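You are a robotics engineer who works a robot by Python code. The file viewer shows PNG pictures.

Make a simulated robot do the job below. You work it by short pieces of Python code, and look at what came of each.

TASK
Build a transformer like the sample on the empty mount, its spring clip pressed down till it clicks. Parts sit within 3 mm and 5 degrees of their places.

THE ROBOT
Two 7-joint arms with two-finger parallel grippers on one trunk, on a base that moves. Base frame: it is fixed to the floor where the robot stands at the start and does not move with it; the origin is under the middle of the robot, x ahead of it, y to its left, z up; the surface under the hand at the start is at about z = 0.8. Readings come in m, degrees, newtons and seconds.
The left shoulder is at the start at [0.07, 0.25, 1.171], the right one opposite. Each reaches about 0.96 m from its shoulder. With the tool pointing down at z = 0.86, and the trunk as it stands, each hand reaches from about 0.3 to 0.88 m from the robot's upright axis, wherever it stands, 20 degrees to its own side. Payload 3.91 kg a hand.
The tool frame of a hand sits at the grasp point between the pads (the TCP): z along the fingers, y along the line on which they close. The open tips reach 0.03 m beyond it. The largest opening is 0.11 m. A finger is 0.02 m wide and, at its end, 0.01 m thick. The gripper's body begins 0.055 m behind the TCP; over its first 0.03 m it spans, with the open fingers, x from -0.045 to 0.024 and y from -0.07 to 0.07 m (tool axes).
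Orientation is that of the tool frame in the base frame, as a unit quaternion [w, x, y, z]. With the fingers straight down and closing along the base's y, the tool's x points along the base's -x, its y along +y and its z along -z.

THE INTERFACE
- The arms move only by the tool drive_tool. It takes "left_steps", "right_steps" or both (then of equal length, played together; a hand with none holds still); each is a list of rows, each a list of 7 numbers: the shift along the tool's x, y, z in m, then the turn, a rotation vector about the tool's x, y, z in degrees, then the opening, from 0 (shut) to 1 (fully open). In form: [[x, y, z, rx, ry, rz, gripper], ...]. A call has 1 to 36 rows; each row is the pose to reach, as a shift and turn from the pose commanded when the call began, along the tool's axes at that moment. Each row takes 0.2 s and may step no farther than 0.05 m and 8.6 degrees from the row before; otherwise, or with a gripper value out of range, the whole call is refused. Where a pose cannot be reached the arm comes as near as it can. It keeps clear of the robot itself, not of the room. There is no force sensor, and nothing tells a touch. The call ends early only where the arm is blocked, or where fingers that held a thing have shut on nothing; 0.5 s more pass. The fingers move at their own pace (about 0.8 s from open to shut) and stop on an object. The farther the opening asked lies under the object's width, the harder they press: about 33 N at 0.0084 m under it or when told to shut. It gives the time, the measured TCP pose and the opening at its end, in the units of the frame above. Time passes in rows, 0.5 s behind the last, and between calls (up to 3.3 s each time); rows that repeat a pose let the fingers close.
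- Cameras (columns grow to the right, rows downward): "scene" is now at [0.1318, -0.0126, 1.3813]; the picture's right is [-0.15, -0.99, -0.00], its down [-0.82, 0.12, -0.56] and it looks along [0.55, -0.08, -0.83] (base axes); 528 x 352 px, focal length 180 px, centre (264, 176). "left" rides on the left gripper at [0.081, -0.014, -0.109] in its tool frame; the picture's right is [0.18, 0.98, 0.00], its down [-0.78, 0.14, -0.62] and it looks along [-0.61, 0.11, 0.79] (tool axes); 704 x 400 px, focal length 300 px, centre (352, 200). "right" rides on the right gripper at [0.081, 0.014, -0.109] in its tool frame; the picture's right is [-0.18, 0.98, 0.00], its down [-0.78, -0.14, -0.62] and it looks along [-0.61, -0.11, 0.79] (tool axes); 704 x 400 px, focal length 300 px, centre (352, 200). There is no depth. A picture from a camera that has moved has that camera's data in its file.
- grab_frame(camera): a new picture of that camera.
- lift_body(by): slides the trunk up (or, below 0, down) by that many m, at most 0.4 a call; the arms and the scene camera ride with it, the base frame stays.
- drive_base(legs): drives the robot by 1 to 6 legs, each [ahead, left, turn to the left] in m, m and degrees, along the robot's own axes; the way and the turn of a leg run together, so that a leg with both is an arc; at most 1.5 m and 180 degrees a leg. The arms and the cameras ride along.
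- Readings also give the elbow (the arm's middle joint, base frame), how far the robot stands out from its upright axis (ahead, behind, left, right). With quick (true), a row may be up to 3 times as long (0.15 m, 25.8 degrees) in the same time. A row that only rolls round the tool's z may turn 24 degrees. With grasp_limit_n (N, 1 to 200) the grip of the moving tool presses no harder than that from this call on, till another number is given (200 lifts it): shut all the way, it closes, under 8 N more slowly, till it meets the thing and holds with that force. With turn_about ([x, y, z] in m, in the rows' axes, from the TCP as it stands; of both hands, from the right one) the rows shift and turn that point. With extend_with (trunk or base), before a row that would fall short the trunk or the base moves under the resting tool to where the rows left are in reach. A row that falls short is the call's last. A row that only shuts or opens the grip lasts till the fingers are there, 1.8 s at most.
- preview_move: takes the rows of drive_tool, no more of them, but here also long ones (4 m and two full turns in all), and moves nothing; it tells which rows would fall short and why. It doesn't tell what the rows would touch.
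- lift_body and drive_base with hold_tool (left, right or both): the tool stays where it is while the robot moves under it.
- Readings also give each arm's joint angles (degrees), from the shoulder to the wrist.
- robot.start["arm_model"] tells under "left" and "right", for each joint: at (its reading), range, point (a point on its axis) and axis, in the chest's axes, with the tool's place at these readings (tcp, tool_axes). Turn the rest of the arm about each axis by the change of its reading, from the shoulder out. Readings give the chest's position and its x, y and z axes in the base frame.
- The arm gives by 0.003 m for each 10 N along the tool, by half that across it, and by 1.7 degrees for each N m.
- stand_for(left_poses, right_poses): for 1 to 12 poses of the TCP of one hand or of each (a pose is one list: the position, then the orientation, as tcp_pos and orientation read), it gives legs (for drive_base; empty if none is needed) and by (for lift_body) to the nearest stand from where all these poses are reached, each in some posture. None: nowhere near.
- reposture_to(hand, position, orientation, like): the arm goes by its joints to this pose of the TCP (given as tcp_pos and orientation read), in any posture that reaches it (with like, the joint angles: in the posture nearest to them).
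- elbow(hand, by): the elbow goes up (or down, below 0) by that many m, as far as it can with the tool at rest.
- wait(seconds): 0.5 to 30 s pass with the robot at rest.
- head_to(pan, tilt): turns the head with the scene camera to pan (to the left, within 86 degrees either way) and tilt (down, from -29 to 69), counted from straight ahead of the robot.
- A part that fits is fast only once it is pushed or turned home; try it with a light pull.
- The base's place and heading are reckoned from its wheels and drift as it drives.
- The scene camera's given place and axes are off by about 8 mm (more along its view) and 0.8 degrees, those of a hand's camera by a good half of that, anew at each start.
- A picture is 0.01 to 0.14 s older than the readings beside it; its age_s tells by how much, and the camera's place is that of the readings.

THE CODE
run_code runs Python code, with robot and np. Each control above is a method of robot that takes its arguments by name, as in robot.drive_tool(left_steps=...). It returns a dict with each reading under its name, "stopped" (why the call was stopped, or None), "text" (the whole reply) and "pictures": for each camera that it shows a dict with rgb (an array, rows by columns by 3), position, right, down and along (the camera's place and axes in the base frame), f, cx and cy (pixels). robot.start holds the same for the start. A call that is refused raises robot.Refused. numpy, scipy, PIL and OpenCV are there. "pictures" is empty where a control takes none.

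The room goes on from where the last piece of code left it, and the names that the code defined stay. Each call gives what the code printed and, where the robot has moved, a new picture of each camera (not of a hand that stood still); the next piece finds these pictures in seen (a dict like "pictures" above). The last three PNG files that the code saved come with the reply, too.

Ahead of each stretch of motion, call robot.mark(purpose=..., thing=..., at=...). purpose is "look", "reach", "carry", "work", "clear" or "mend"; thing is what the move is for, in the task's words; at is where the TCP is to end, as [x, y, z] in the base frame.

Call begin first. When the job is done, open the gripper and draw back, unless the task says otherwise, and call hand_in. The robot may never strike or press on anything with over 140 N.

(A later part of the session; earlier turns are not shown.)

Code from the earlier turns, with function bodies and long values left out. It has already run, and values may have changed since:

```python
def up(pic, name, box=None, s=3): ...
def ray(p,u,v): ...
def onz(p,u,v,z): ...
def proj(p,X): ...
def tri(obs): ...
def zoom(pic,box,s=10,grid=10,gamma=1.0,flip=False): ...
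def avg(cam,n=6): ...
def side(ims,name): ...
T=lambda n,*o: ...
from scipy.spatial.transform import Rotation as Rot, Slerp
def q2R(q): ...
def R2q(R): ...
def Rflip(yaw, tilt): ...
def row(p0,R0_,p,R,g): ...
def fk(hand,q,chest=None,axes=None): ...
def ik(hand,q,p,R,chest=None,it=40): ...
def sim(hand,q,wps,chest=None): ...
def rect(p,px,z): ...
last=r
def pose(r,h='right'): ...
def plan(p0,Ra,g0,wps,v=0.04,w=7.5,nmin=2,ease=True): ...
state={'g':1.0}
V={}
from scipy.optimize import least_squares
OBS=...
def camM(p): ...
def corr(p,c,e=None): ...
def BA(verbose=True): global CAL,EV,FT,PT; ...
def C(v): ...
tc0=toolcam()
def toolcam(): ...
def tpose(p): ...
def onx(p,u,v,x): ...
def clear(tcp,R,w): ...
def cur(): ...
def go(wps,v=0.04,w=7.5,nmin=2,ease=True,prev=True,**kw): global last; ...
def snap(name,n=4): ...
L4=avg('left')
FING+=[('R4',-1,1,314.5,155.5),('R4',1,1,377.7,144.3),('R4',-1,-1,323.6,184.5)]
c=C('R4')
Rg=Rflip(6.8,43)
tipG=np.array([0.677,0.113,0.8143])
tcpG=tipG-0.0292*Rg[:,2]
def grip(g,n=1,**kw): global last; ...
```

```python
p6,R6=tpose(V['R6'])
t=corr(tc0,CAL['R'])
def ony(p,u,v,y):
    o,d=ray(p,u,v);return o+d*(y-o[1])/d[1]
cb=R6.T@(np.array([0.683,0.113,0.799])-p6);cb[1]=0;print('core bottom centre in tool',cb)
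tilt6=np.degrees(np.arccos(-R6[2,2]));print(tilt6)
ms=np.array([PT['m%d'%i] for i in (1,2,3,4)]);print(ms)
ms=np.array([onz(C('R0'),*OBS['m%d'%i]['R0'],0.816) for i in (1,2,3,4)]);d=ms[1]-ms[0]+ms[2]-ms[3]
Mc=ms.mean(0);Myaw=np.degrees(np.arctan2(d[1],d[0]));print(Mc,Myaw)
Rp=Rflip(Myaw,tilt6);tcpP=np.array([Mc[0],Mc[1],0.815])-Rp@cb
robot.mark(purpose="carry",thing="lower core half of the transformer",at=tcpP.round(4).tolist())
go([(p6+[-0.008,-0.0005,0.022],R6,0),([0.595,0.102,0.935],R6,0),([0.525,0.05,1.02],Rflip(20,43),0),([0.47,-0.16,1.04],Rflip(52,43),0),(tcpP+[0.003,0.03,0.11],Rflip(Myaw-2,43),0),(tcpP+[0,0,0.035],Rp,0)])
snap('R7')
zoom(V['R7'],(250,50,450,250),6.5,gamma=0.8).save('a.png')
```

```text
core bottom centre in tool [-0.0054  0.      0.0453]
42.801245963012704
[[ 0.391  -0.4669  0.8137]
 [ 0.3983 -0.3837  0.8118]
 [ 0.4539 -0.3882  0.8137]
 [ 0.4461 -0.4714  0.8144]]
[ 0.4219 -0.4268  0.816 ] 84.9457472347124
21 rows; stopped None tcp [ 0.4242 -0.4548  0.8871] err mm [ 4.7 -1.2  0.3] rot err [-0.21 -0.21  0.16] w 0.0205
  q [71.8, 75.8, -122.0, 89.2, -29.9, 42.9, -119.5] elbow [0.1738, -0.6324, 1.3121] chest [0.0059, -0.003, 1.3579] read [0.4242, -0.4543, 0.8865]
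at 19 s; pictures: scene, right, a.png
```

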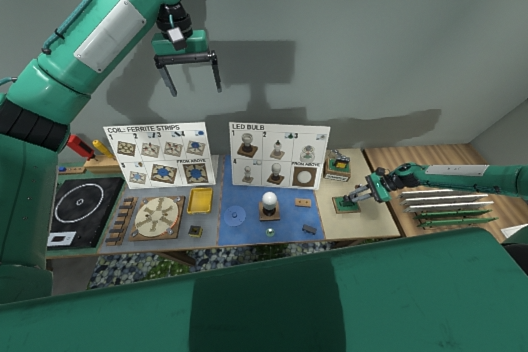

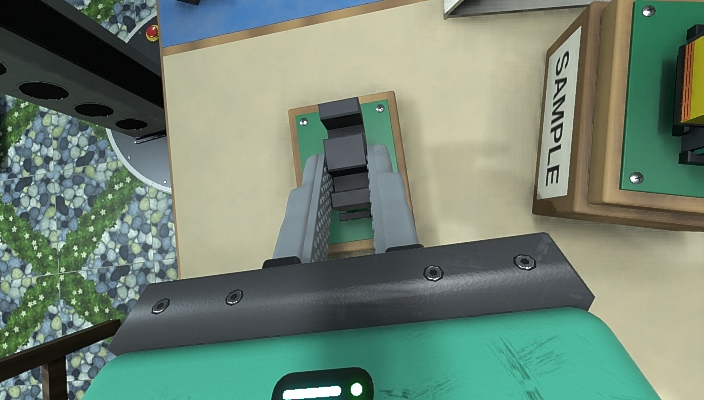

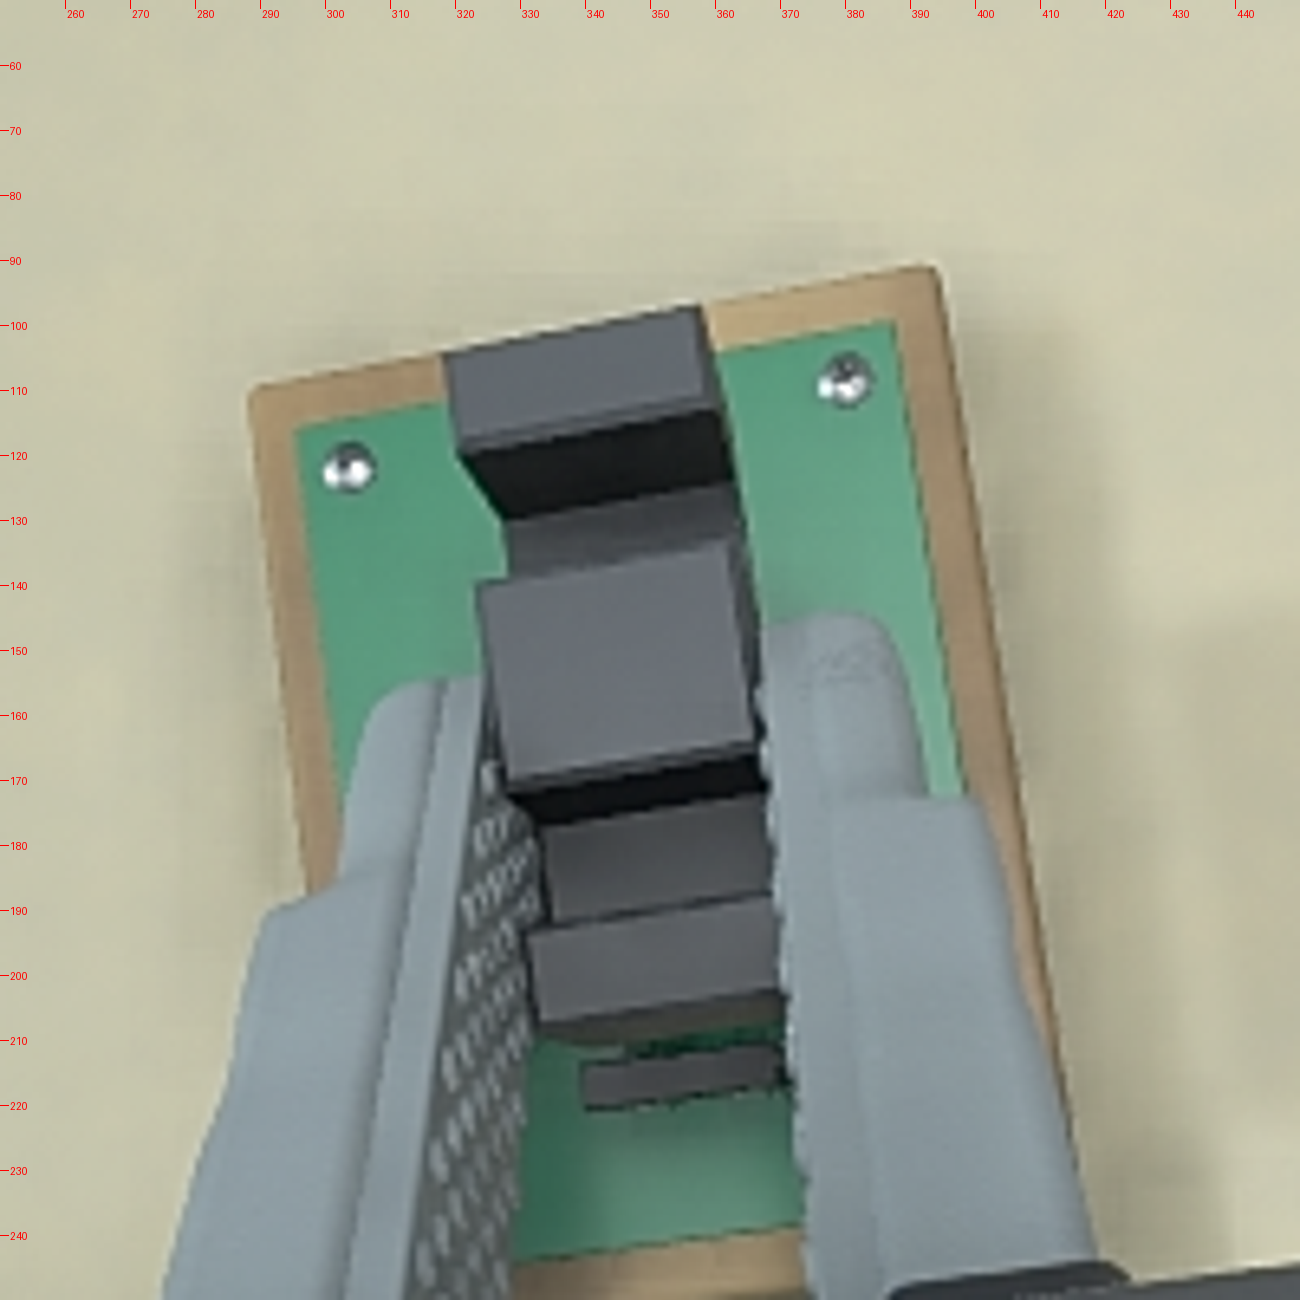

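```python
OBS['m2']['R7']=(303.8,121.8);OBS['m3']['R7']=(380.2,108.4)
OBS['g2']={'R0':(297.1,17.1),'R7':(295.2,116)}
OBS['g3']={'R0':(309.2,85.3),'R7':(387.6,99)}
OBS['ss1']={'R0':(323.3,199.7),'R7':(649,11.2)}
OBS['ss2']={'R0':(257,191.2),'R7':(636.2,177.8),'S0':(366.3,144.3)}
OBS['er']={'R0':(226,51.3),'R7':(340,220.9)}
OBS['sb']={'R0':(255,153),'R7':(532.5,213.5)}
for n,uv in dict(E1a=(375.5,201.5),E1b=(335.8,207.8),E1c=(319.2,104.2),E1e=(379.5,205.3),E1f=(341.5,211.5),E1g=(325.3,140),E1i=(328.3,130.2),E1j=(335.5,177.3)).items(): OBS[n]['R5']=uv
BA(False)
for n in OBS:
    if 'R7' in OBS[n] or n[:2]=='E1':print(n,PT[n],{v:(proj(C(v),PT[n])-uv).round(1).tolist() for v,uv in OBS[n].items()})
print({k:(e*1000).round(1).tolist() for k,e in EV.items()})
zoom(V['R7'],(520,0,704,240),5.5,gamma=0.7).save('a.png')
```

```text
cost 38.37847426064871 FT [-0.0006 -0.0007]
{'R': array([ 0.0018, -0.0019,  0.0005,  0.0005, -0.0017,  0.0072]), 'L': array([ 0.0001, -0.0011,  0.0053, -0.0017, -0.002 ,  0.0047]), 'S': array([-0.002 ,  0.0028, -0.0043, -0.0039, -0.0057,  0.0046])}
sd R [0.0004 0.0008 0.0008 0.0026 0.0022 0.0016]
E1a [0.6577 0.1002 0.8199] {'L0': [0.1, -0.5], 'R3': [0.2, -0.2], 'R4': [-0.5, 0.0], 'R5': [0.2, -0.0]}
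E1b [0.6552 0.1206 0.8188] {'L0': [0.2, -0.1], 'R3': [-0.1, 0.0], 'R4': [0.2, -0.1], 'R5': [-0.0, 0.0]}
E1c [0.7091 0.1278 0.8214] {'L0': [-0.1, -0.3], 'R3': [-0.1, 0.1], 'R4': [0.1, -0.0], 'R5': [-0.0, -0.1]}
E1d [0.7128 0.1074 0.8192] {'L0': [-0.2, -0.4], 'R3': [-0.1, 0.1], 'R4': [-0.0, -0.1]}
E1e [0.6571 0.0992 0.797 ] {'L0': [-0.5, -0.1], 'R3': [0.6, -0.2], 'R4': [-0.1, 0.2], 'R5': [-0.3, -0.1]}
E1f [0.6543 0.1208 0.7965] {'L0': [0.4, 0.3], 'R3': [-0.5, -0.0], 'R4': [-0.2, 0.2], 'R5': [0.7, -0.1]}
m2 [ 0.3971 -0.3841  0.8138] {'R0': [0.2, 0.1], 'S0': [0.7, 0.1], 'R7': [-0.1, 0.1]}
m3 [ 0.4527 -0.3892  0.8138] {'R0': [-0.0, -0.1], 'S0': [0.1, 0.0], 'R7': [0.1, -0.0]}
E1g [0.6903 0.1251 0.8206] {'R3': [-0.2, 0.0], 'R4': [0.3, 0.1], 'R5': [-0.1, -0.1]}
E1h [0.6764 0.1026 0.8209] {'R3': [0.0, -0.0], 'R4': [-0.0, 0.0]}
E1i [0.7005 0.1267 0.8046] {'R3': [0.0, 0.0], 'R4': [0.1, -0.0], 'R5': [-0.1, 0.0]}
E1j [0.673  0.1227 0.8058] {'R3': [0.1, -0.0], 'R4': [-0.2, -0.0], 'R5': [0.1, 0.0]}
g2 [ 0.3919 -0.3778  0.8132] {'R0': [-0.2, -0.2], 'R7': [0.2, -0.2]}
g3 [ 0.4594 -0.3838  0.8136] {'R0': [-0.1, -0.3], 'R7': [0.2, -0.1]}
ss1 [ 0.5887 -0.3955  0.8633] {'R0': [-0.0, 0.5], 'R7': [-0.1, 0.0]}
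ss2 [ 0.5597 -0.474   0.8629] {'R0': [-0.0, 0.1], 'R7': [-0.0, -0.0], 'S0': [-0.1, -0.0]}
er [ 0.4079 -0.4602  0.8184] {'R0': [0.1, 0.1], 'R7': [-0.1, 0.1]}
sb [ 0.5376 -0.4846  0.8   ] {'R0': [-0.0, -0.1], 'R7': [0.1, -0.0]}
{'L0': [0.0, 0.1, -0.1, 0.2, -0.0, -0.2], 'L1': [-0.0, -0.0, 0.0, -0.2, -0.0, -0.0], 'R0': [-0.4, -0.2, 0.1, -0.9, 1.1, -0.5], 'R2': [0.3, -0.0, 0.0, -0.2, -1.1, 0.2], 'R3': [-0.4, 0.2, 0.1, 0.2, 0.9, 0.2], 'R4': [-0.5, 0.4, -0.0, 0.8, 0.8, -0.2], 'R5': [0.7, -0.8, 0.1, -0.9, -0.9, 0.0], 'R7': [0.3, 0.3, -0.2, 0.3, -0.4, -0.2], 'S0': [-0.1, -0.0, -0.0, -0.0, 0.4, -0.0], 'S1': [0.0, 0.0, 0.0, 0.2, -0.4, 0.0]}
at 19 s; pictures: a.png
```

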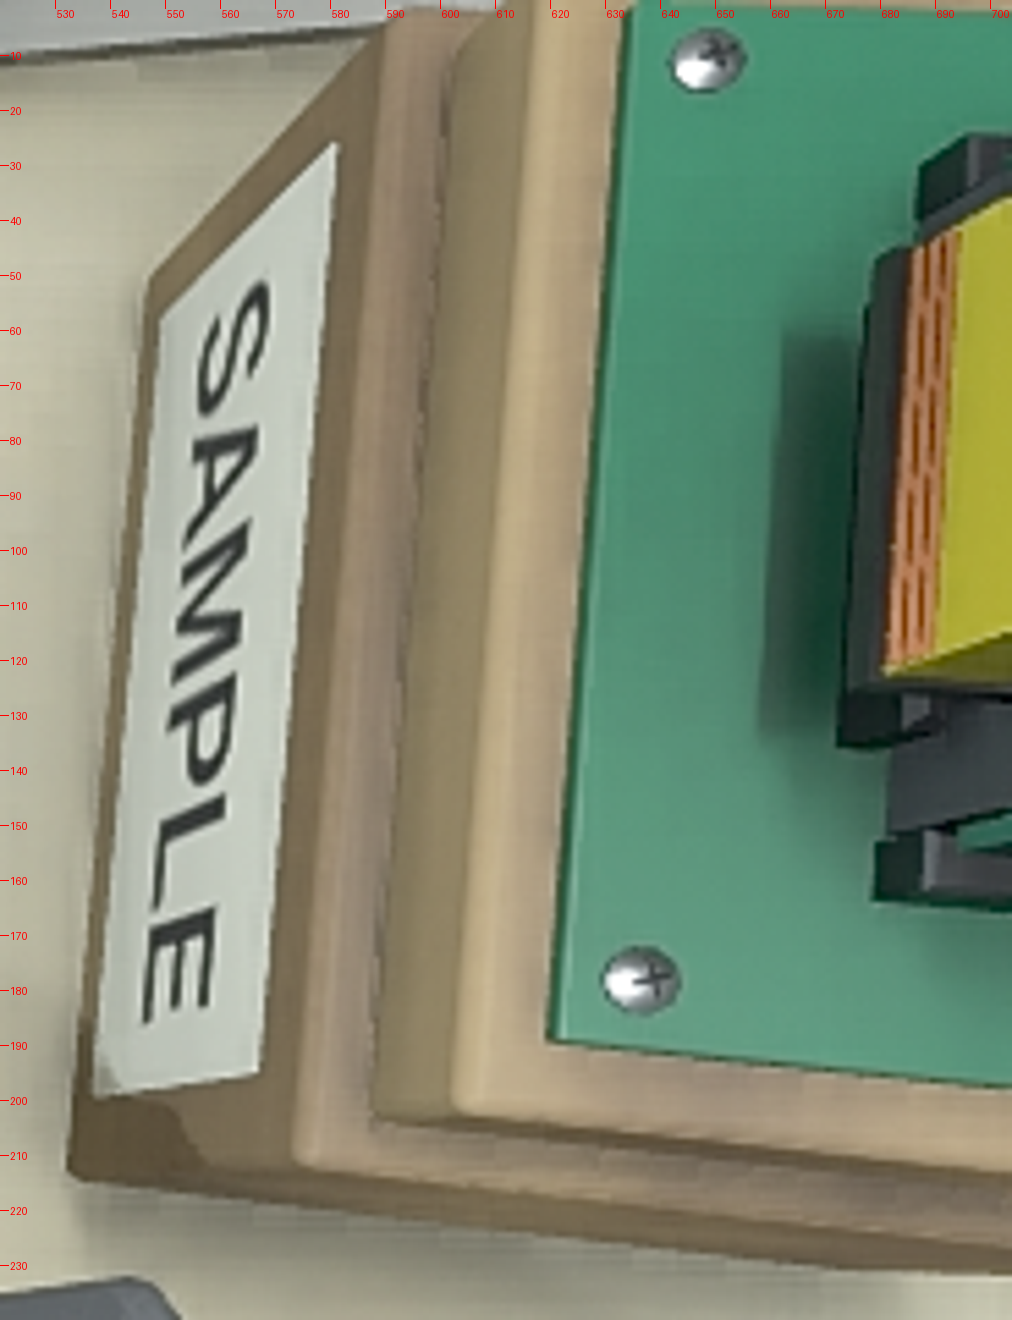

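```python
c0=C('R0')
ms=np.array([onz(c0,*OBS['m%d'%i]['R0'],0.814) for i in (1,2,3,4)]);d=ms[1]-ms[0]+ms[2]-ms[3];d2=ms[2]-ms[1]+ms[3]-ms[0]
Mc=ms.mean(0);Myaw=np.degrees(np.arctan2(d[1],d[0]));print(Mc,Myaw,np.degrees(np.arctan2(d2[1],d2[0]))+90,np.linalg.norm(d)/2,np.linalg.norm(d2)/2)
def Rz(a): return Rot.from_euler('z',a,degrees=True).as_matrix()
Mc[2]=0.8134
def toM(X): return ((np.array(X)-Mc)@Rz(Myaw))*1000
for uv in [(226,51.3),(232.5,72.2),(230.5,50.8),(236.7,71.7),(287.3,44),(292,65.8),(282.7,45.3),(286.7,66.7),(237,46.3),(275,42),(237,50),(275,46),(244.3,74.8),(281,70.5)]: print(uv,toM(onz(c0,*uv,0.8184)).round(1))
c7=C('R7');p7,R7=tpose(V['R7'])
for uv in [(340,220.9),(339,213.5),(370.5,216.5),(369,210.5)]: print('R7',uv,toM(onz(c7,*uv,0.8184)).round(1))
for ztop in (0.821,0.824):
    z=ztop+p7[2]-p6[2]
    print('top',z)
    for uv in [(317.8,104),(358,96.3),(332.5,207.8),(323.2,139.7),(362.5,132.6),(327.8,171),(366.3,164)]: print(uv,toM(onz(c7,*uv,z)).round(1))
print('tool-based bottom centre',toM(p7+R7@cb), 'heading',np.degrees(np.arctan2(R7[1,2],R7[0,2])),R7[:,1])
```

```text
[ 0.4211 -0.4285  0.814 ] 84.88694446522592 84.99673082436463 0.08392188021285334 0.05575605183666263
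(226, 51.3) [-32.9  10.4   5. ]
(232.5, 72.2) [-33.2 -10.8   5. ]
(230.5, 50.8) [-27.9  10.5   5. ]
(236.7, 71.7) [-28.4 -10.7   5. ]
(287.3, 44) [33.6 11.   5. ]
(292, 65.8) [ 33.8 -10.6   5. ]
(282.7, 45.3) [28.5 10.3  5. ]
(286.7, 66.7) [ 27.8 -11.    5. ]
(237, 46.3) [-19.6  14.    5. ]
(275, 42) [21.2 14.1  5. ]
(237, 50) [-20.8  10.5   5. ]
(275, 46) [20.3 10.4  5. ]
(244.3, 74.8) [-21.  -14.7   5. ]
(281, 70.5) [ 20.7 -14.2   5. ]
R7 (340, 220.9) [-32.7  10.3   5. ]
R7 (339, 213.5) [-27.6  10.3   5. ]
R7 (370.5, 216.5) [-32.6 -10.7   5. ]
R7 (369, 210.5) [-28.5 -10.3   5. ]
top 0.8722537294384249
(317.8, 104) [27.6  5.3 58.9]
(358, 96.3) [ 27.8 -15.9  58.9]
(332.5, 207.8) [-27.1   4.7  58.9]
(323.2, 139.7) [ 8.4  5.  58.9]
(362.5, 132.6) [  8.6 -15.5  58.9]
(327.8, 171) [-8.1  4.7 58.9]
(366.3, 164) [ -7.7 -15.2  58.9]
top 0.875253729438425
(317.8, 104) [26.3  4.8 61.9]
(358, 96.3) [ 26.4 -16.   61.9]
(332.5, 207.8) [-27.3   4.2  61.9]
(323.2, 139.7) [ 7.4  4.4 61.9]
(362.5, 132.6) [  7.6 -15.7  61.9]
(327.8, 171) [-8.7  4.2 61.9]
(366.3, 164) [ -8.3 -15.3  61.9]
tool-based bottom centre [ 0.8312 -5.4958 36.7677] heading 84.84952844381202 [ 0.9963 -0.0854  0.0041]
at 19 s; pictures: none, as the robot has not moved
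```

```python
Rp=Rflip(Myaw,tilt6)
cb2=R7.T@(Mc+Rz(Myaw)@np.array([-0.0001,-0.0054,0.0355])-p7);print(cb2)
def tcp_for(off,R,cb): return Mc+Rz(Myaw)@(np.array(off)/1000)-R@cb
go([(tcp_for([0.3,0,9],Rp,cb2),Rp,0)],v=0.012,nmin=3)
snap('R8')
zoom(V['R8'],(250,50,450,250),6.5,gamma=0.8).save('a.png')
p8,R8=tpose(V['R8']);print(toM(p8+R8@cb2))
```

```text
[-0.0069 -0.0001  0.0456]
3 rows; stopped None tcp [ 0.4173 -0.4536  0.8613] err mm [-1.6  0.4  0.8] rot err [-0.22 -0.19 -0.22] w 0.0205
  q [67.3, 74.0, -120.8, 87.0, -26.5, 41.3, -123.5] elbow [0.1798, -0.6284, 1.2977] chest [0.006, -0.0031, 1.3579] read [0.4171, -0.4529, 0.861]
[0.4584 1.433  9.7012]
at 20 s; pictures: scene, right, a.png
```

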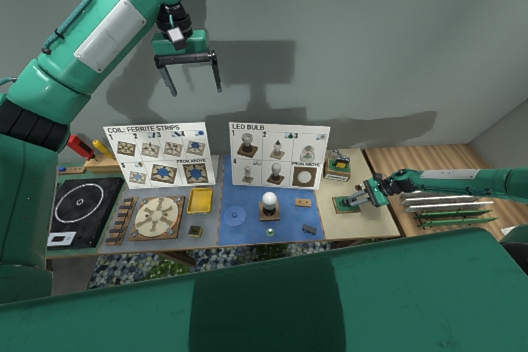

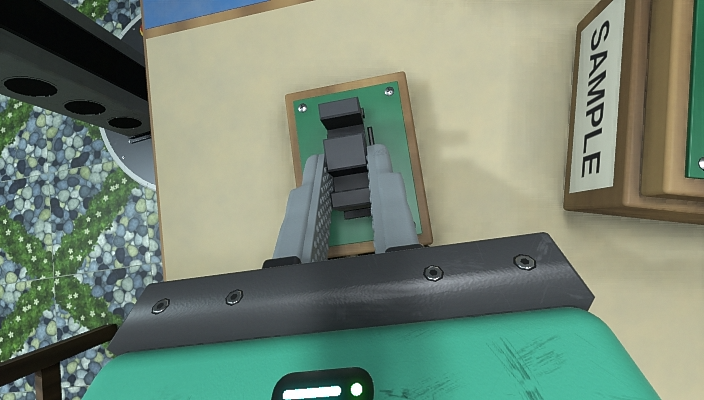

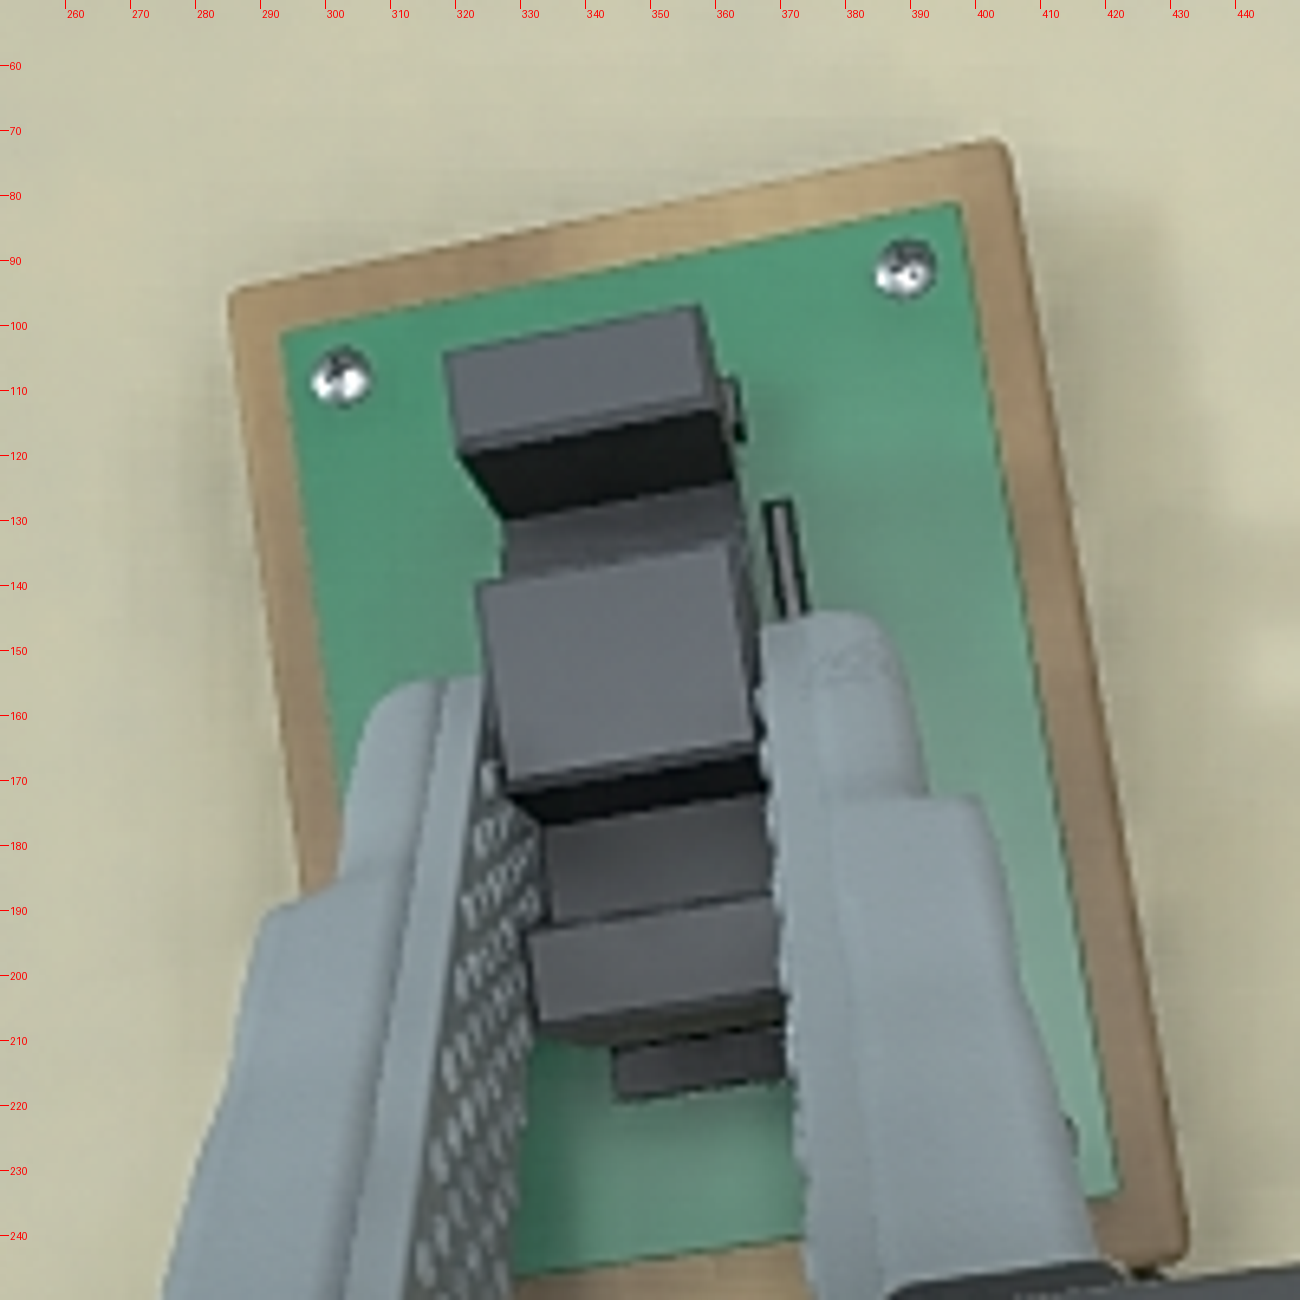

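```python
def fromM(x): return Mc+Rz(Myaw)@(np.array(x)/1000)
def reg(name,obs):
    def res(e):
        c=corr(V[name],CAL[name[0]],e)
        return np.r_[np.concatenate([(proj(c,X)-uv)/0.35 for X,uv in obs]),e[:3]/0.0008,e[3:]/0.0012]
    s=least_squares(res,np.zeros(6),x_scale=0.001);EV[name]=s.x
    print('reg',(s.x*1000).round(2),(s.fun[:-6]*0.35).round(1));return C(name)
c8=reg('R8',[(PT['m2'],(302.5,107.8)),(PT['m3'],(389.3,91.2)),(PT['g2'],(293,101.2)),(PT['g3'],(397.7,80.6)),(PT['er'],(344.8,220))])
for ztop in (0.821,0.824):
    z=ztop+p8[2]-p6[2]
    print('top',z)
    for uv in [(317.8,104),(358,96.3),(332.5,207.8),(323.2,139.7),(362.5,132.6),(327.8,171),(366.3,164)]: print(uv,toM(onz(c8,*uv,z)).round(1))
    print('bottom',toM(onz(c8,339.8,211.3,z-0.024)).round(1))
for uv in [(363.5,107.8),(371.5,126.5)]: print(toM(onz(c8,*uv,0.8184)).round(1))
print(toM(onz(c8,367,127.5,0.8134)).round(1),toM(onz(c8,422.5,233.8,0.8134)).round(1),toM(PT['g3']),toM(PT['g2']))
```

```text
reg [ 0.55  0.08  0.27  0.05 -0.21 -0.32] [-0.1  0.   0.1  0.1 -0.1  0.   0.2 -0.1 -0.1 -0.1]
top 0.8464575744504967
(317.8, 104) [28.2 11.8 33.1]
(358, 96.3) [28.2 -9.5 33.1]
(332.5, 207.8) [-26.6  11.6  33.1]
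(323.2, 139.7) [ 8.9 11.6 33.1]
(362.5, 132.6) [ 9.  -9.  33.1]
(327.8, 171) [-7.6 11.4 33.1]
(366.3, 164) [-7.3 -8.5 33.1]
bottom [-27.5  11.9   9.1]
top 0.8494575744504966
(317.8, 104) [26.9 11.3 36.1]
(358, 96.3) [26.9 -9.6 36.1]
(332.5, 207.8) [-26.8  11.1  36.1]
(323.2, 139.7) [ 8.  11.1 36.1]
(362.5, 132.6) [ 8.1 -9.1 36.1]
(327.8, 171) [-8.2 10.9 36.1]
(366.3, 164) [-7.9 -8.6 36.1]
bottom [-27.7  11.4  12.1]
[ 32.8 -10.7   5. ]
[ 20.5 -13.8   5. ]
[ 22.  -10.9   0. ] [-47.5 -33.8   0. ] [ 47.8569 -34.138    0.2073] [47.8551 33.5963 -0.2498]
at 20 s; pictures: none, as the robot has not moved
```

```python
def dM(x): return Rz(Myaw)@(np.array(x)/1000)
p,R=cur()
go([(p+dM([-0.2,-1.2,-2.5]),R,0),(p+dM([-0.2,-1.2,-11.3]),R,0)],v=0.003,nmin=4,ease=False)
snap('R9')
zoom(V['R9'],(250,50,450,250),6.5,gamma=0.8).save('a.png')
p9,R9=tpose(V['R9']);print(toM(p9+R9@cb2))
```

```text
4 rows; stopped None tcp [ 0.4171 -0.4526  0.8531] err mm [-1.4  1.3  3.1] rot err [ 0.38 -0.09  0.04] w 0.0205
  q [65.4, 72.9, -119.9, 85.4, -24.7, 41.4, -125.5] elbow [0.1883, -0.6297, 1.2927] chest [0.0059, -0.0027, 1.358] read [0.4182, -0.4528, 0.8523]
[1.6692 1.6841 1.6578]
at 22 s; pictures: scene, right, a.png
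```

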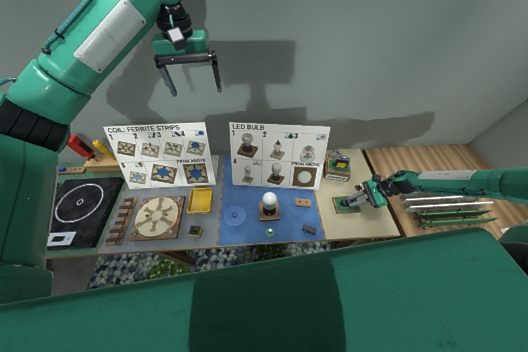

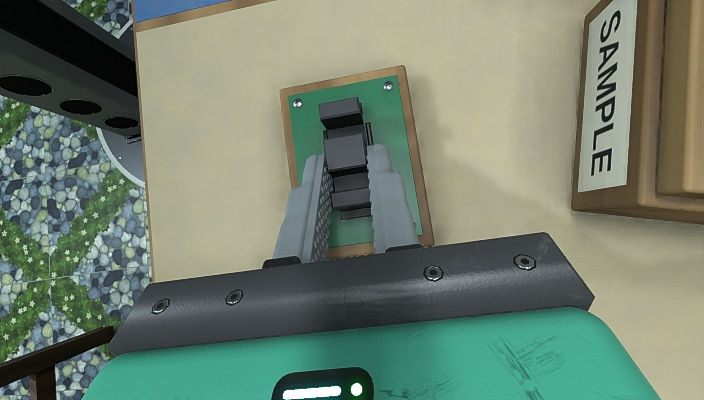

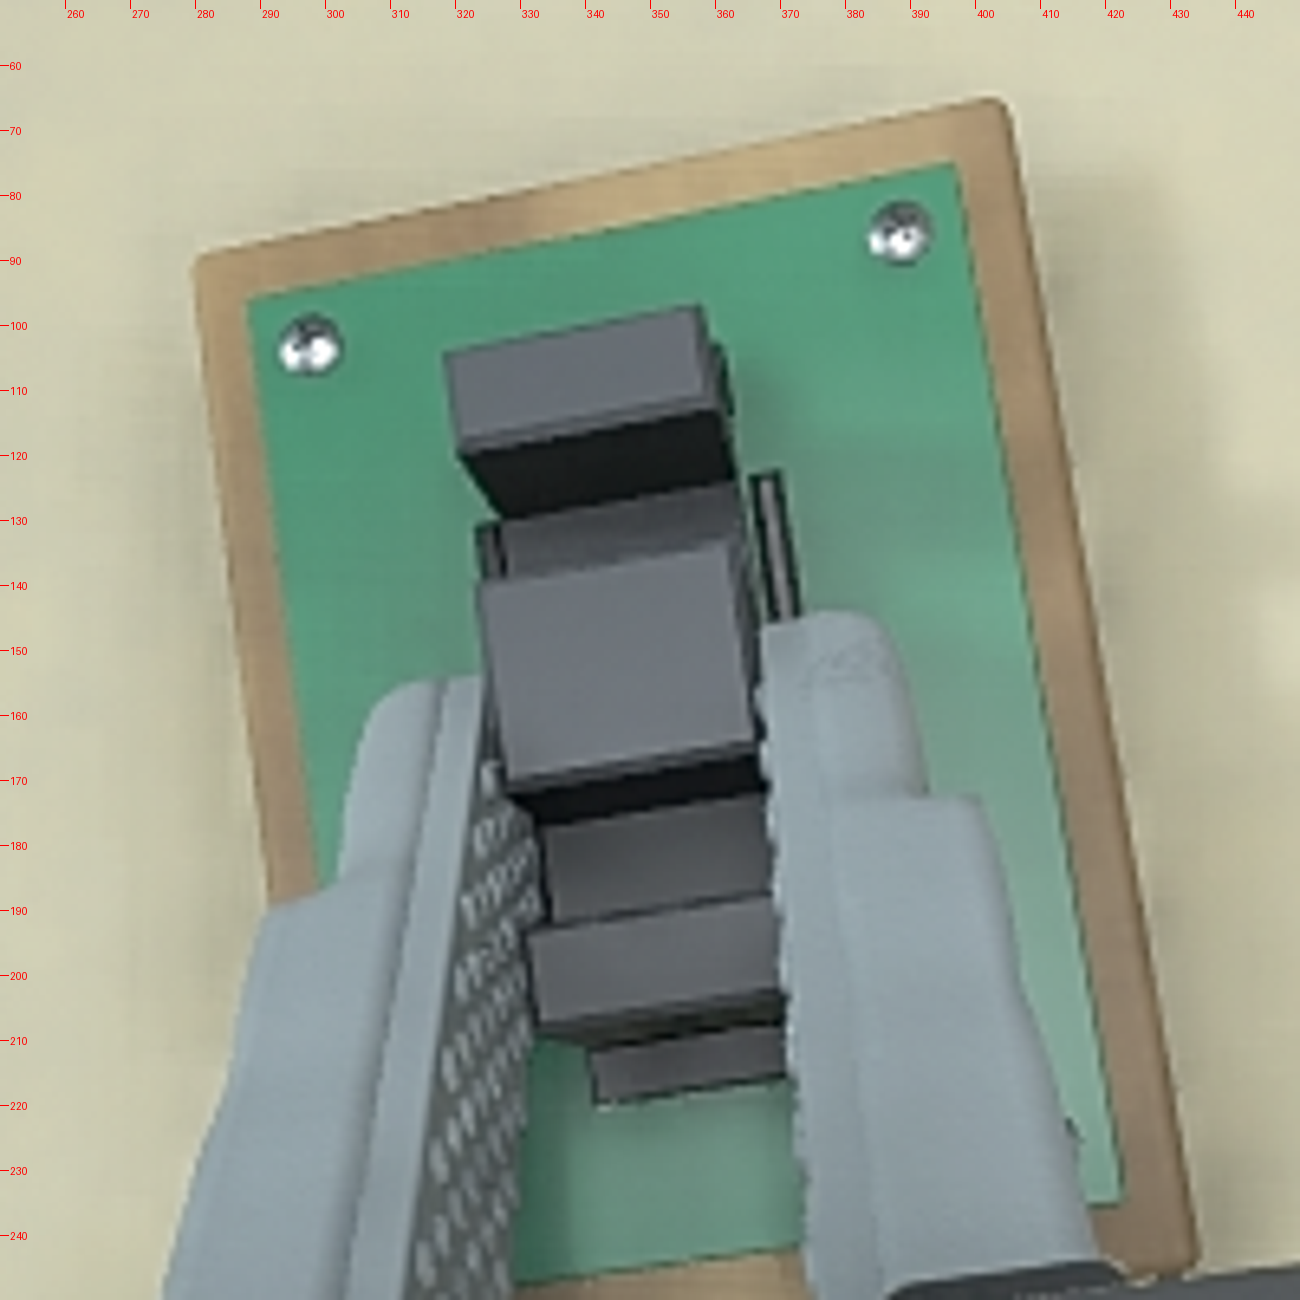

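```python
p,R=cur()
robot.mark(purpose="clear",thing="lower core half of the transformer",at=(p+[0,0,0.06]).round(4).tolist())
last=robot.drive_tool(right_steps=[row(p,R,p+[0,0,0.0015],R,0.45)]*2);state['g']=0.45
print(last['right_gripper_width'],cur()[0])
snap('R10')
zoom(V['R10'],(270,60,440,265),6.5,gamma=0.7).save('a.png')
```

```text
0.0495 [ 0.4158 -0.4542  0.8509]
at 22 s; pictures: scene, right, a.png
```

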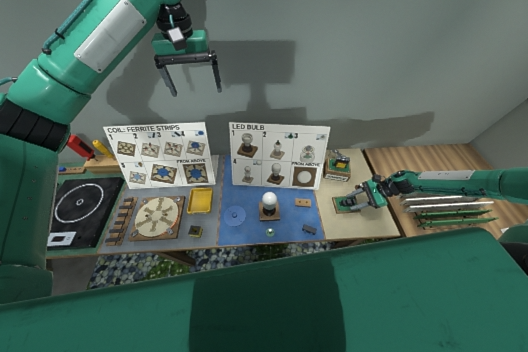

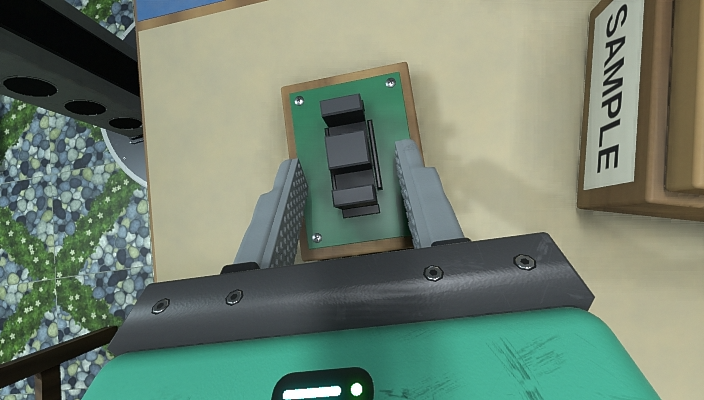

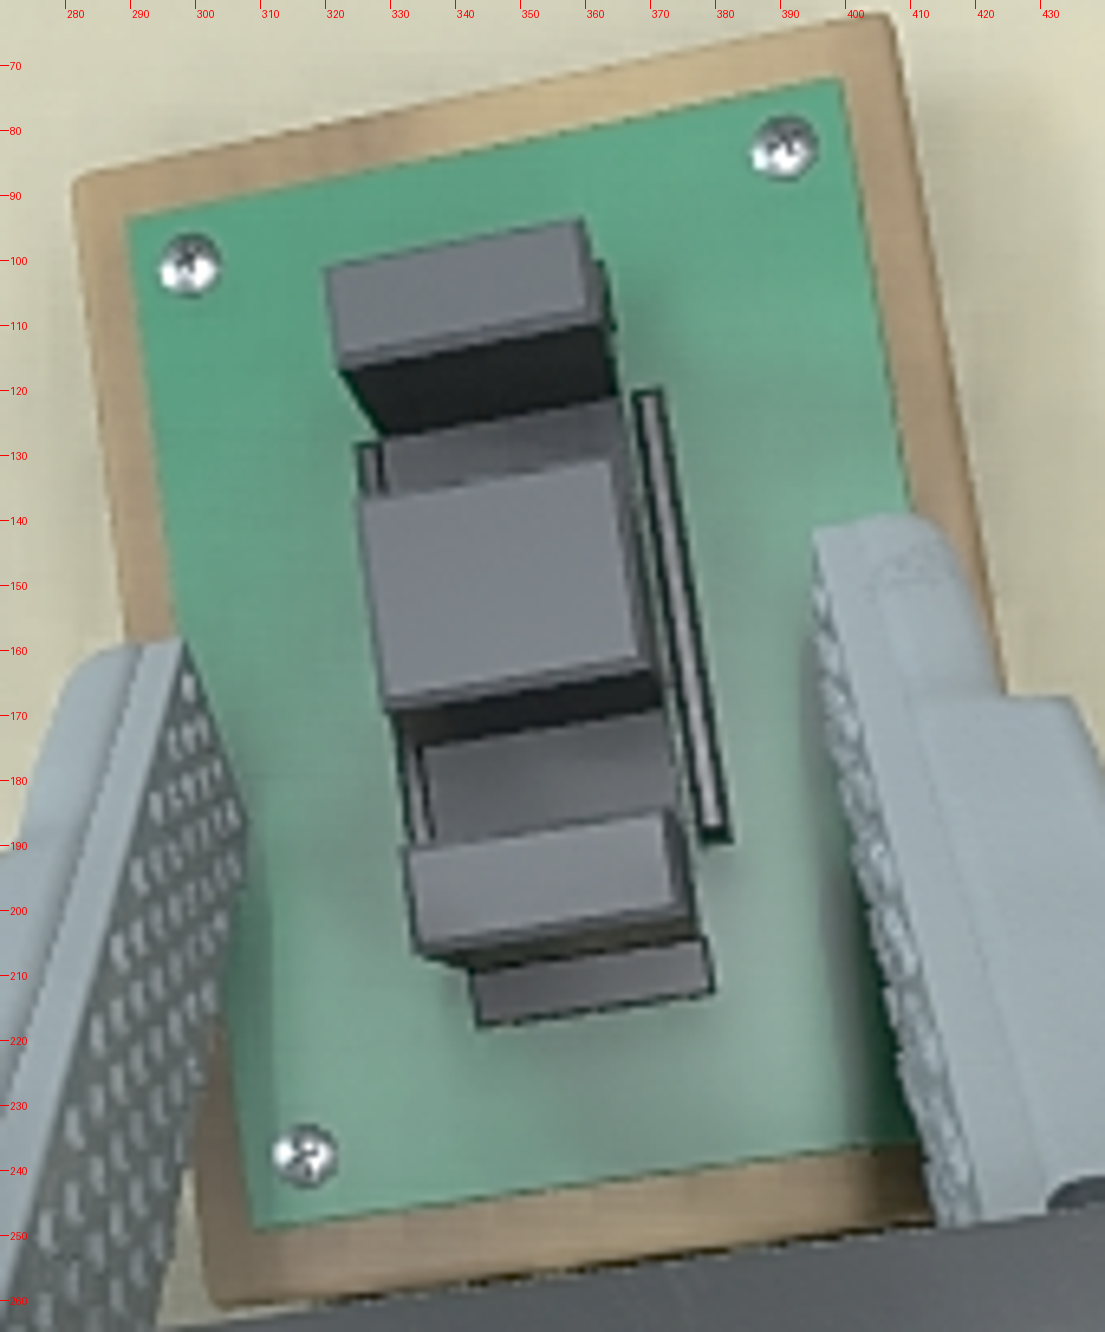

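```python
c10=reg('R10',[(PT['m2'],(299.2,100.8)),(PT['m3'],(390.7,82.7)),(PT['g2'],(289.3,93.5)),(PT['g3'],(399.6,71.5)),(PT['er'],(343.3,218.2)),(ms[0],(317,237.7))])
for z in (0.8374,0.8404):
    print(z,[toM(onz(c10,*uv,z)).round(1)[:2].tolist() for uv in [(319.8,101.2),(359.8,93.2),(334.2,206),(374.2,199.5),(325,136.5),(364,130),(329.3,167.5),(368,161.2)]])
print([toM(onz(c10,*uv,0.8217)).round(1)[:2].tolist() for uv in [(328.8,127.3),(365.2,120.8),(335.3,175),(372,169)]])
print([toM(onz(c10,*uv,0.8184)).round(1)[:2].tolist() for uv in [(324.3,128),(371.8,119.3),(382,188.5),(380.2,212.5),(379,204),(342,209.5)]])
p,R=cur()
for hd_,tl in ((167,31),(-13,31),(-13,15),(-13,0)):
    Rb=Rflip(hd_,tl);tb=np.array([0.397,0.24,0.812])-0.03*Rb[:,2];Rm=Rflip(Myaw,tl);tm=fromM([0,0,21])-0.03*Rm[:,2]
    W=[(p+[0,0,0.08],R),([0.42,-0.1,1.04],Rflip((85+hd_)/2,30)),(tb+[0,0,0.1],Rb),(tb,Rb),(tb+[0,0,0.1],Rb),([0.42,-0.1,1.04],Rflip((85+hd_)/2,tl)),(tm+[0,0,0.1],Rm),(tm,Rm)]
    print(hd_,tl,robot.preview_move(right_steps=[row(p,R,a,b,0.6) for a,b in W])['text'])
    sim('right',last['right_joint angles'],W,last['chest position'])
cs=C('S0');rect(cs,[(169.5,207),(184,208.3),(181,218.5),(165.3,217.5)],0.831)
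```

```text
reg [ 1.45 -0.49  0.66 -0.15 -0.7   0.07] [ 0.1 -0.2 -0.  -0.   0.2  0.2 -0.  -0.2 -0.2 -0.3  0.1  0.6]
0.8374 [[28.2, 11.1], [28.3, -10.0], [-27.0, 11.0], [-26.9, -9.3], [9.1, 10.9], [8.8, -9.4], [-7.2, 10.9], [-7.3, -9.0]]
0.8404 [[26.8, 10.6], [26.9, -10.1], [-27.3, 10.5], [-27.1, -9.4], [8.1, 10.4], [7.8, -9.5], [-7.9, 10.3], [-8.0, -9.2]]
[[19.3, 10.8], [19.1, -10.1], [-8.5, 10.9], [-8.5, -9.9]]
[[20.5, 14.0], [20.5, -13.9], [-19.7, -13.7], [-32.8, -10.7], [-28.0, -10.7], [-28.0, 10.3]]
167 31 right hand would fall short: row 4 (row 4: the arm would meet the robot's body; short by 0.01 m and 0.0 degrees; another posture of the arm reaches the last pose; with extend_with the robot looks for a place from which the rows are in reach)
[  76.   81. -121.   95.  -36.   46. -112.] err 0.0000 elbow [ 0.147 -0.644  1.329] wrist [ 0.404 -0.584  1.069]
[  95.   40. -121.  117.  -69.   47.  -66.] err 0.0000 elbow [ 0.389 -0.495  1.373] wrist [ 0.476 -0.177  1.205]
[  74.  -17. -112.   60.  -62.   69.  -99.] err 0.0000 elbow [ 0.432 -0.118  1.245] wrist [0.507 0.214 1.101]
[  62.  -22. -116.   43.  -64.   68. -109.] err 0.0001 elbow [ 0.391 -0.088  1.181] wrist [0.507 0.214 1.001]
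[  74.  -17. -112.   60.  -62.   69.  -99.] err 0.0000 elbow [ 0.432 -0.118  1.245] wrist [0.507 0.214 1.101]
[  94.   40. -120.  116.  -68.   47.  -67.] err 0.0000 elbow [ 0.388 -0.498  1.369] wrist [ 0.478 -0.179  1.203]
[  90.   83. -128.  104.  -61.   44.  -87.] err 0.0000 elbow [ 0.135 -0.647  1.346] wrist [ 0.411 -0.541  1.123]
[  76.   73. -128.   93.  -48.   33. -102.] err 0.0001 elbow [ 0.198 -0.629  1.313] wrist [ 0.411 -0.541  1.023]
-13 31 right hand would fall short: row 3, 4, 5 (row 3: the arm would meet the robot's body; short by 0.011 m and 2.0 degrees; another posture of the arm reaches the last pose; with extend_with the robot looks for a place from which the rows are in reach)
[  76.   81. -121.   95.  -36.   46. -112.] err 0.0000 elbow [ 0.147 -0.644  1.329] wrist [ 0.404 -0.584  1.069]
[  77.   44. -107.  136. -145.   66.   68.] err 0.0001 elbow [ 0.362 -0.518  1.282] wrist [ 0.343 -0.156  1.205]
[  51.  -20. -100.   80. -154.  102.  114.] err 0.0000 elbow [ 0.358 -0.097  1.124] wrist [0.287 0.265 1.101]
[  45.  -21. -106.   67. -159.   90.  115.] err 0.0000 elbow [ 0.326 -0.091  1.094] wrist [0.287 0.265 1.001]
[  51.  -20. -100.   80. -154.  102.  114.] err 0.0000 elbow [ 0.358 -0.097  1.124] wrist [0.287 0.265 1.101]
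[  77.   44. -108.  136. -146.   65.   69.] err 0.0000 elbow [ 0.361 -0.519  1.284] wrist [ 0.341 -0.158  1.203]
[  94.   83. -132.  104.  -60.   44.  -87.] err 0.0000 elbow [ 0.137 -0.647  1.349] wrist [ 0.411 -0.541  1.123]
[  78.   72. -131.   93.  -46.   32. -103.] err 0.0001 elbow [ 0.203 -0.628  1.317] wrist [ 0.411 -0.541  1.023]
-13 15 right hand would fall short: row 4 (row 4: the arm would meet the robot's body; short by 0.024 m and 0.0 degrees; another posture of the arm reaches the last pose; with extend_with the robot looks for a place from which the rows are in reach)
[  76.   81. -121.   95.  -36.   46. -112.] err 0.0000 elbow [ 0.147 -0.644  1.329] wrist [ 0.404 -0.584  1.069]
[  77.   44. -107.  136. -145.   66.   68.] err 0.0001 elbow [ 0.362 -0.518  1.282] wrist [ 0.343 -0.156  1.205]
[  55.  -17.  -96.   79. -137.   95.  111.] err 0.0000 elbow [ 0.38  -0.115  1.142] wrist [0.342 0.253 1.125]
[  49.  -18. -102.   68. -142.   83.  109.] err 0.0000 elbow [ 0.35  -0.108  1.108] wrist [0.341 0.253 1.025]
[  55.  -17.  -96.   79. -137.   95.  111.] err 0.0000 elbow [ 0.38  -0.115  1.142] wrist [0.341 0.253 1.125]
[  74.   41.  -98.  131. -124.   76.   58.] err 0.0000 elbow [ 0.375 -0.497  1.266] wrist [ 0.38  -0.129  1.224]
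[  76.   82. -109.  112.  -91.   52.  -60.] err 0.0000 elbow [ 0.139 -0.646  1.334] wrist [ 0.416 -0.485  1.147]
[  67.   74. -113.  101.  -92.   39.  -61.] err 0.0000 elbow [ 0.188 -0.631  1.3  ] wrist [ 0.416 -0.485  1.047]
-13 0 every row is in reach
[  76.   81. -121.   95.  -36.   46. -112.] err 0.0000 elbow [ 0.147 -0.644  1.329] wrist [ 0.404 -0.584  1.069]
[  77.   44. -107.  136. -145.   66.   68.] err 0.0001 elbow [ 0.362 -0.518  1.282] wrist [ 0.343 -0.156  1.205]
[  58.  -15.  -93.   76. -121.   88.  105.] err 0.0000 elbow [ 0.394 -0.13   1.155] wrist [0.397 0.24  1.132]
[  51.  -17.  -98.   64. -125.   78.  100.] err 0.0000 elbow [ 0.364 -0.119  1.119] wrist [0.397 0.24  1.032]
[  58.  -15.  -93.   76. -121.   88.  105.] err 0.0000 elbow [ 0.394 -0.13   1.155] wrist [0.397 0.24  1.132]
[  73.   36.  -93.  123. -109.   87.   53.] err 0.0000 elbow [ 0.393 -0.469  1.256] wrist [ 0.42 -0.1   1.23]
[  71.   78. -103.  116. -109.   64.  -42.] err 0.0000 elbow [ 0.166 -0.639  1.321] wrist [ 0.421 -0.429  1.154]
[  63.   70. -107.  106. -115.   53.  -39.] err 0.0000 elbow [ 0.205 -0.623  1.284] wrist [ 0.421 -0.429  1.054]
centre [0.3951 0.2477 0.831 ] len [0.0497 0.035  0.0515 0.0364] ang [-103.9  170.    77.7  -13. ]
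at 22 s; pictures: scene
```

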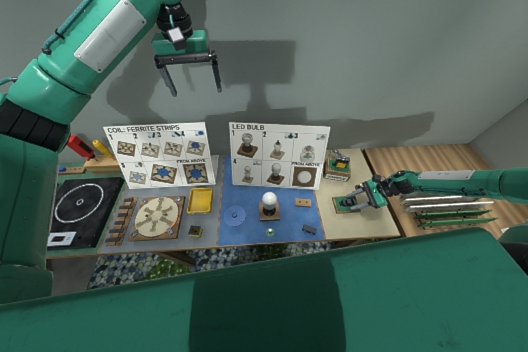

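```python
for hd_,tl in ((167,28),(167,24),(167,20),(167,15),(167,8),(167,0),(-13,0),(-13,6)):
    Rb=Rflip(hd_,tl);tb=np.array([0.393,0.252,0.811])-0.03*Rb[:,2];Rm=Rflip(Myaw,tl);tm=fromM([0,0,21])-0.03*Rm[:,2]
    W=[(p+[0,0,0.08],R),([0.45,-0.1,1.04],Rflip((85+hd_)/2,30)),(tb+[0,0,0.1],Rb),(tb,Rb),(tb+[0,0,0.1],Rb),([0.42,-0.1,1.04],Rflip((85+hd_)/2,tl)),(tm+[0,0,0.1],Rm),(tm,Rm)]
    print(hd_,tl,robot.preview_move(right_steps=[row(p,R,a,b,0.6) for a,b in W])['text'])
Rb=Rflip(167,30);tb=np.array([0.393,0.252,0.811])-0.03*Rb[:,2]
print(robot.stand_for(right_poses=[list(tb)+R2q(Rb)]))
```

```text
167 28 right hand would fall short: row 4 (row 4: the arm would meet the robot's body; short by 0.03 m and 0.0 degrees; another posture of the arm reaches the last pose; with extend_with the robot looks for a place from which the rows are in reach)
167 24 right hand would fall short: row 4 (row 4: the arm would meet the robot's body; short by 0.019 m and 0.0 degrees; another posture of the arm reaches the last pose; with extend_with the robot looks for a place from which the rows are in reach)
167 20 right hand would fall short: row 4 (row 4: the arm would meet the robot's body; short by 0.013 m and 0.0 degrees; another posture of the arm reaches the last pose; with extend_with the robot looks for a place from which the rows are in reach)
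167 15 every row is in reach
167 8 every row is in reach
167 0 right hand would fall short: row 4 (row 4: the arm would meet the robot's body; short by 0.022 m and 0.0 degrees; another posture of the arm reaches the last pose; with extend_with the robot looks for a place from which the rows are in reach)
-13 0 right hand would fall short: row 4 (row 4: the arm would meet the robot's body; short by 0.011 m and 0.0 degrees; another posture of the arm reaches the last pose; with extend_with the robot looks for a place from which the rows are in reach)
-13 6 right hand would fall short: row 4 (row 4: the arm would meet the robot's body; short by 0.037 m and 0.0 degrees; another posture of the arm reaches the last pose; with extend_with the robot looks for a place from which the rows are in reach)
{'stopped': None, 'text': 'legs: [[0.075, 0.075, 0.0]]\nby: -0.1', 'legs': [[0.075, 0.075, 0.0]], 'by': -0.1, 'pictures': {}}
at 22 s; pictures: scene
```

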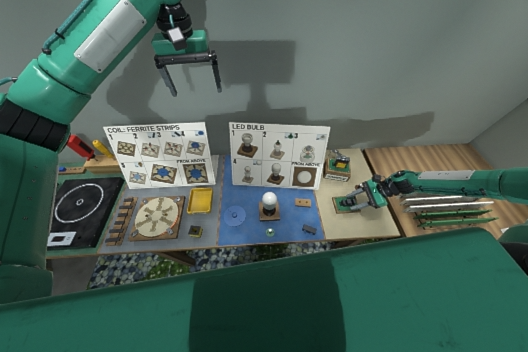

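```python
Rb=Rflip(167,28);tb=np.array([0.395,0.248,0.812])-0.03*Rb[:,2]
W=[(p+[0,0,0.06],R),([0.45,-0.1,1.03],Rflip(125,30)),(tb+[0,0,0.13],Rb)]
print(robot.preview_move(right_steps=[row(p,R,a,b,0.6) for a,b in W])['text'])
q=sim('right',last['right_joint angles'],W,last['chest position'])
for dz in (0.05,0.07):
    print(robot.preview_move(right_steps=[row(p,R,a,b,0.6) for a,b in W+[(tb+[-0.003,0.006,dz],Rb)]])['text'])
    sim('right',q,[(tb,Rb)],np.array(last['chest position'])-[0,0,dz])
```

```text
every row is in reach
[  74.   79. -121.   92.  -33.   45. -116.] err 0.0000 elbow [ 0.16  -0.641  1.321] wrist [ 0.404 -0.584  1.049]
[  95.   38. -123.  111.  -65.   46.  -71.] err 0.0000 elbow [ 0.399 -0.483  1.377] wrist [ 0.505 -0.178  1.195]
[  79.  -18. -114.   64.  -60.   67.  -95.] err 0.0000 elbow [ 0.438 -0.112  1.279] wrist [0.496 0.225 1.136]
every row is in reach
[  70.  -21. -118.   53.  -62.   65. -101.] err 0.0000 elbow [ 0.415 -0.095  1.175] wrist [0.496 0.225 1.006]
every row is in reach
[  73.  -20. -117.   56.  -62.   66. -100.] err 0.0000 elbow [ 0.422 -0.1    1.169] wrist [0.496 0.225 1.006]
at 22 s; pictures: scene
```

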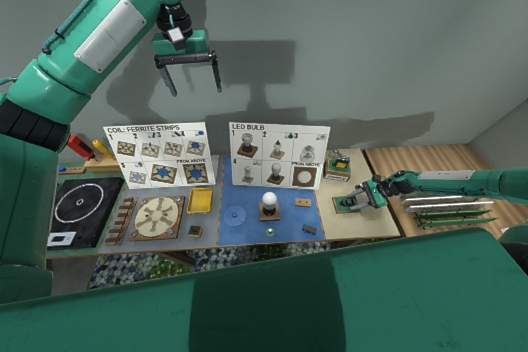

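```python
p,R=cur()
robot.mark(purpose="reach",thing="wound bobbin of the transformer",at=tb.round(4).tolist())
go([(p+[0,0,0.045],R,0.48),([0.42,-0.33,0.985],Rflip(100,37),0.55),([0.43,-0.1,1.025],Rflip(127,31),0.62),(tb+[0,0,0.13],Rb,0.66)],v=0.045)
snap('R11')
zoom(V['R11'],(270,60,440,265),6.5,gamma=0.7).save('a.png')
```

```text
20 rows; stopped None tcp [0.4109 0.2467 0.9638] err mm [ 2.2  1.9 -4.7] rot err [-0.47 -0.41  0.11] w 0.0719
  q [77.1, -17.2, -111.6, 63.9, -64.4, 68.2, -93.9] elbow [0.434, -0.1135, 1.2698] chest [0.0061, 0.0004, 1.3613] read [0.4105, 0.2474, 0.9633]
at 27 s; pictures: scene, right, a.png
```

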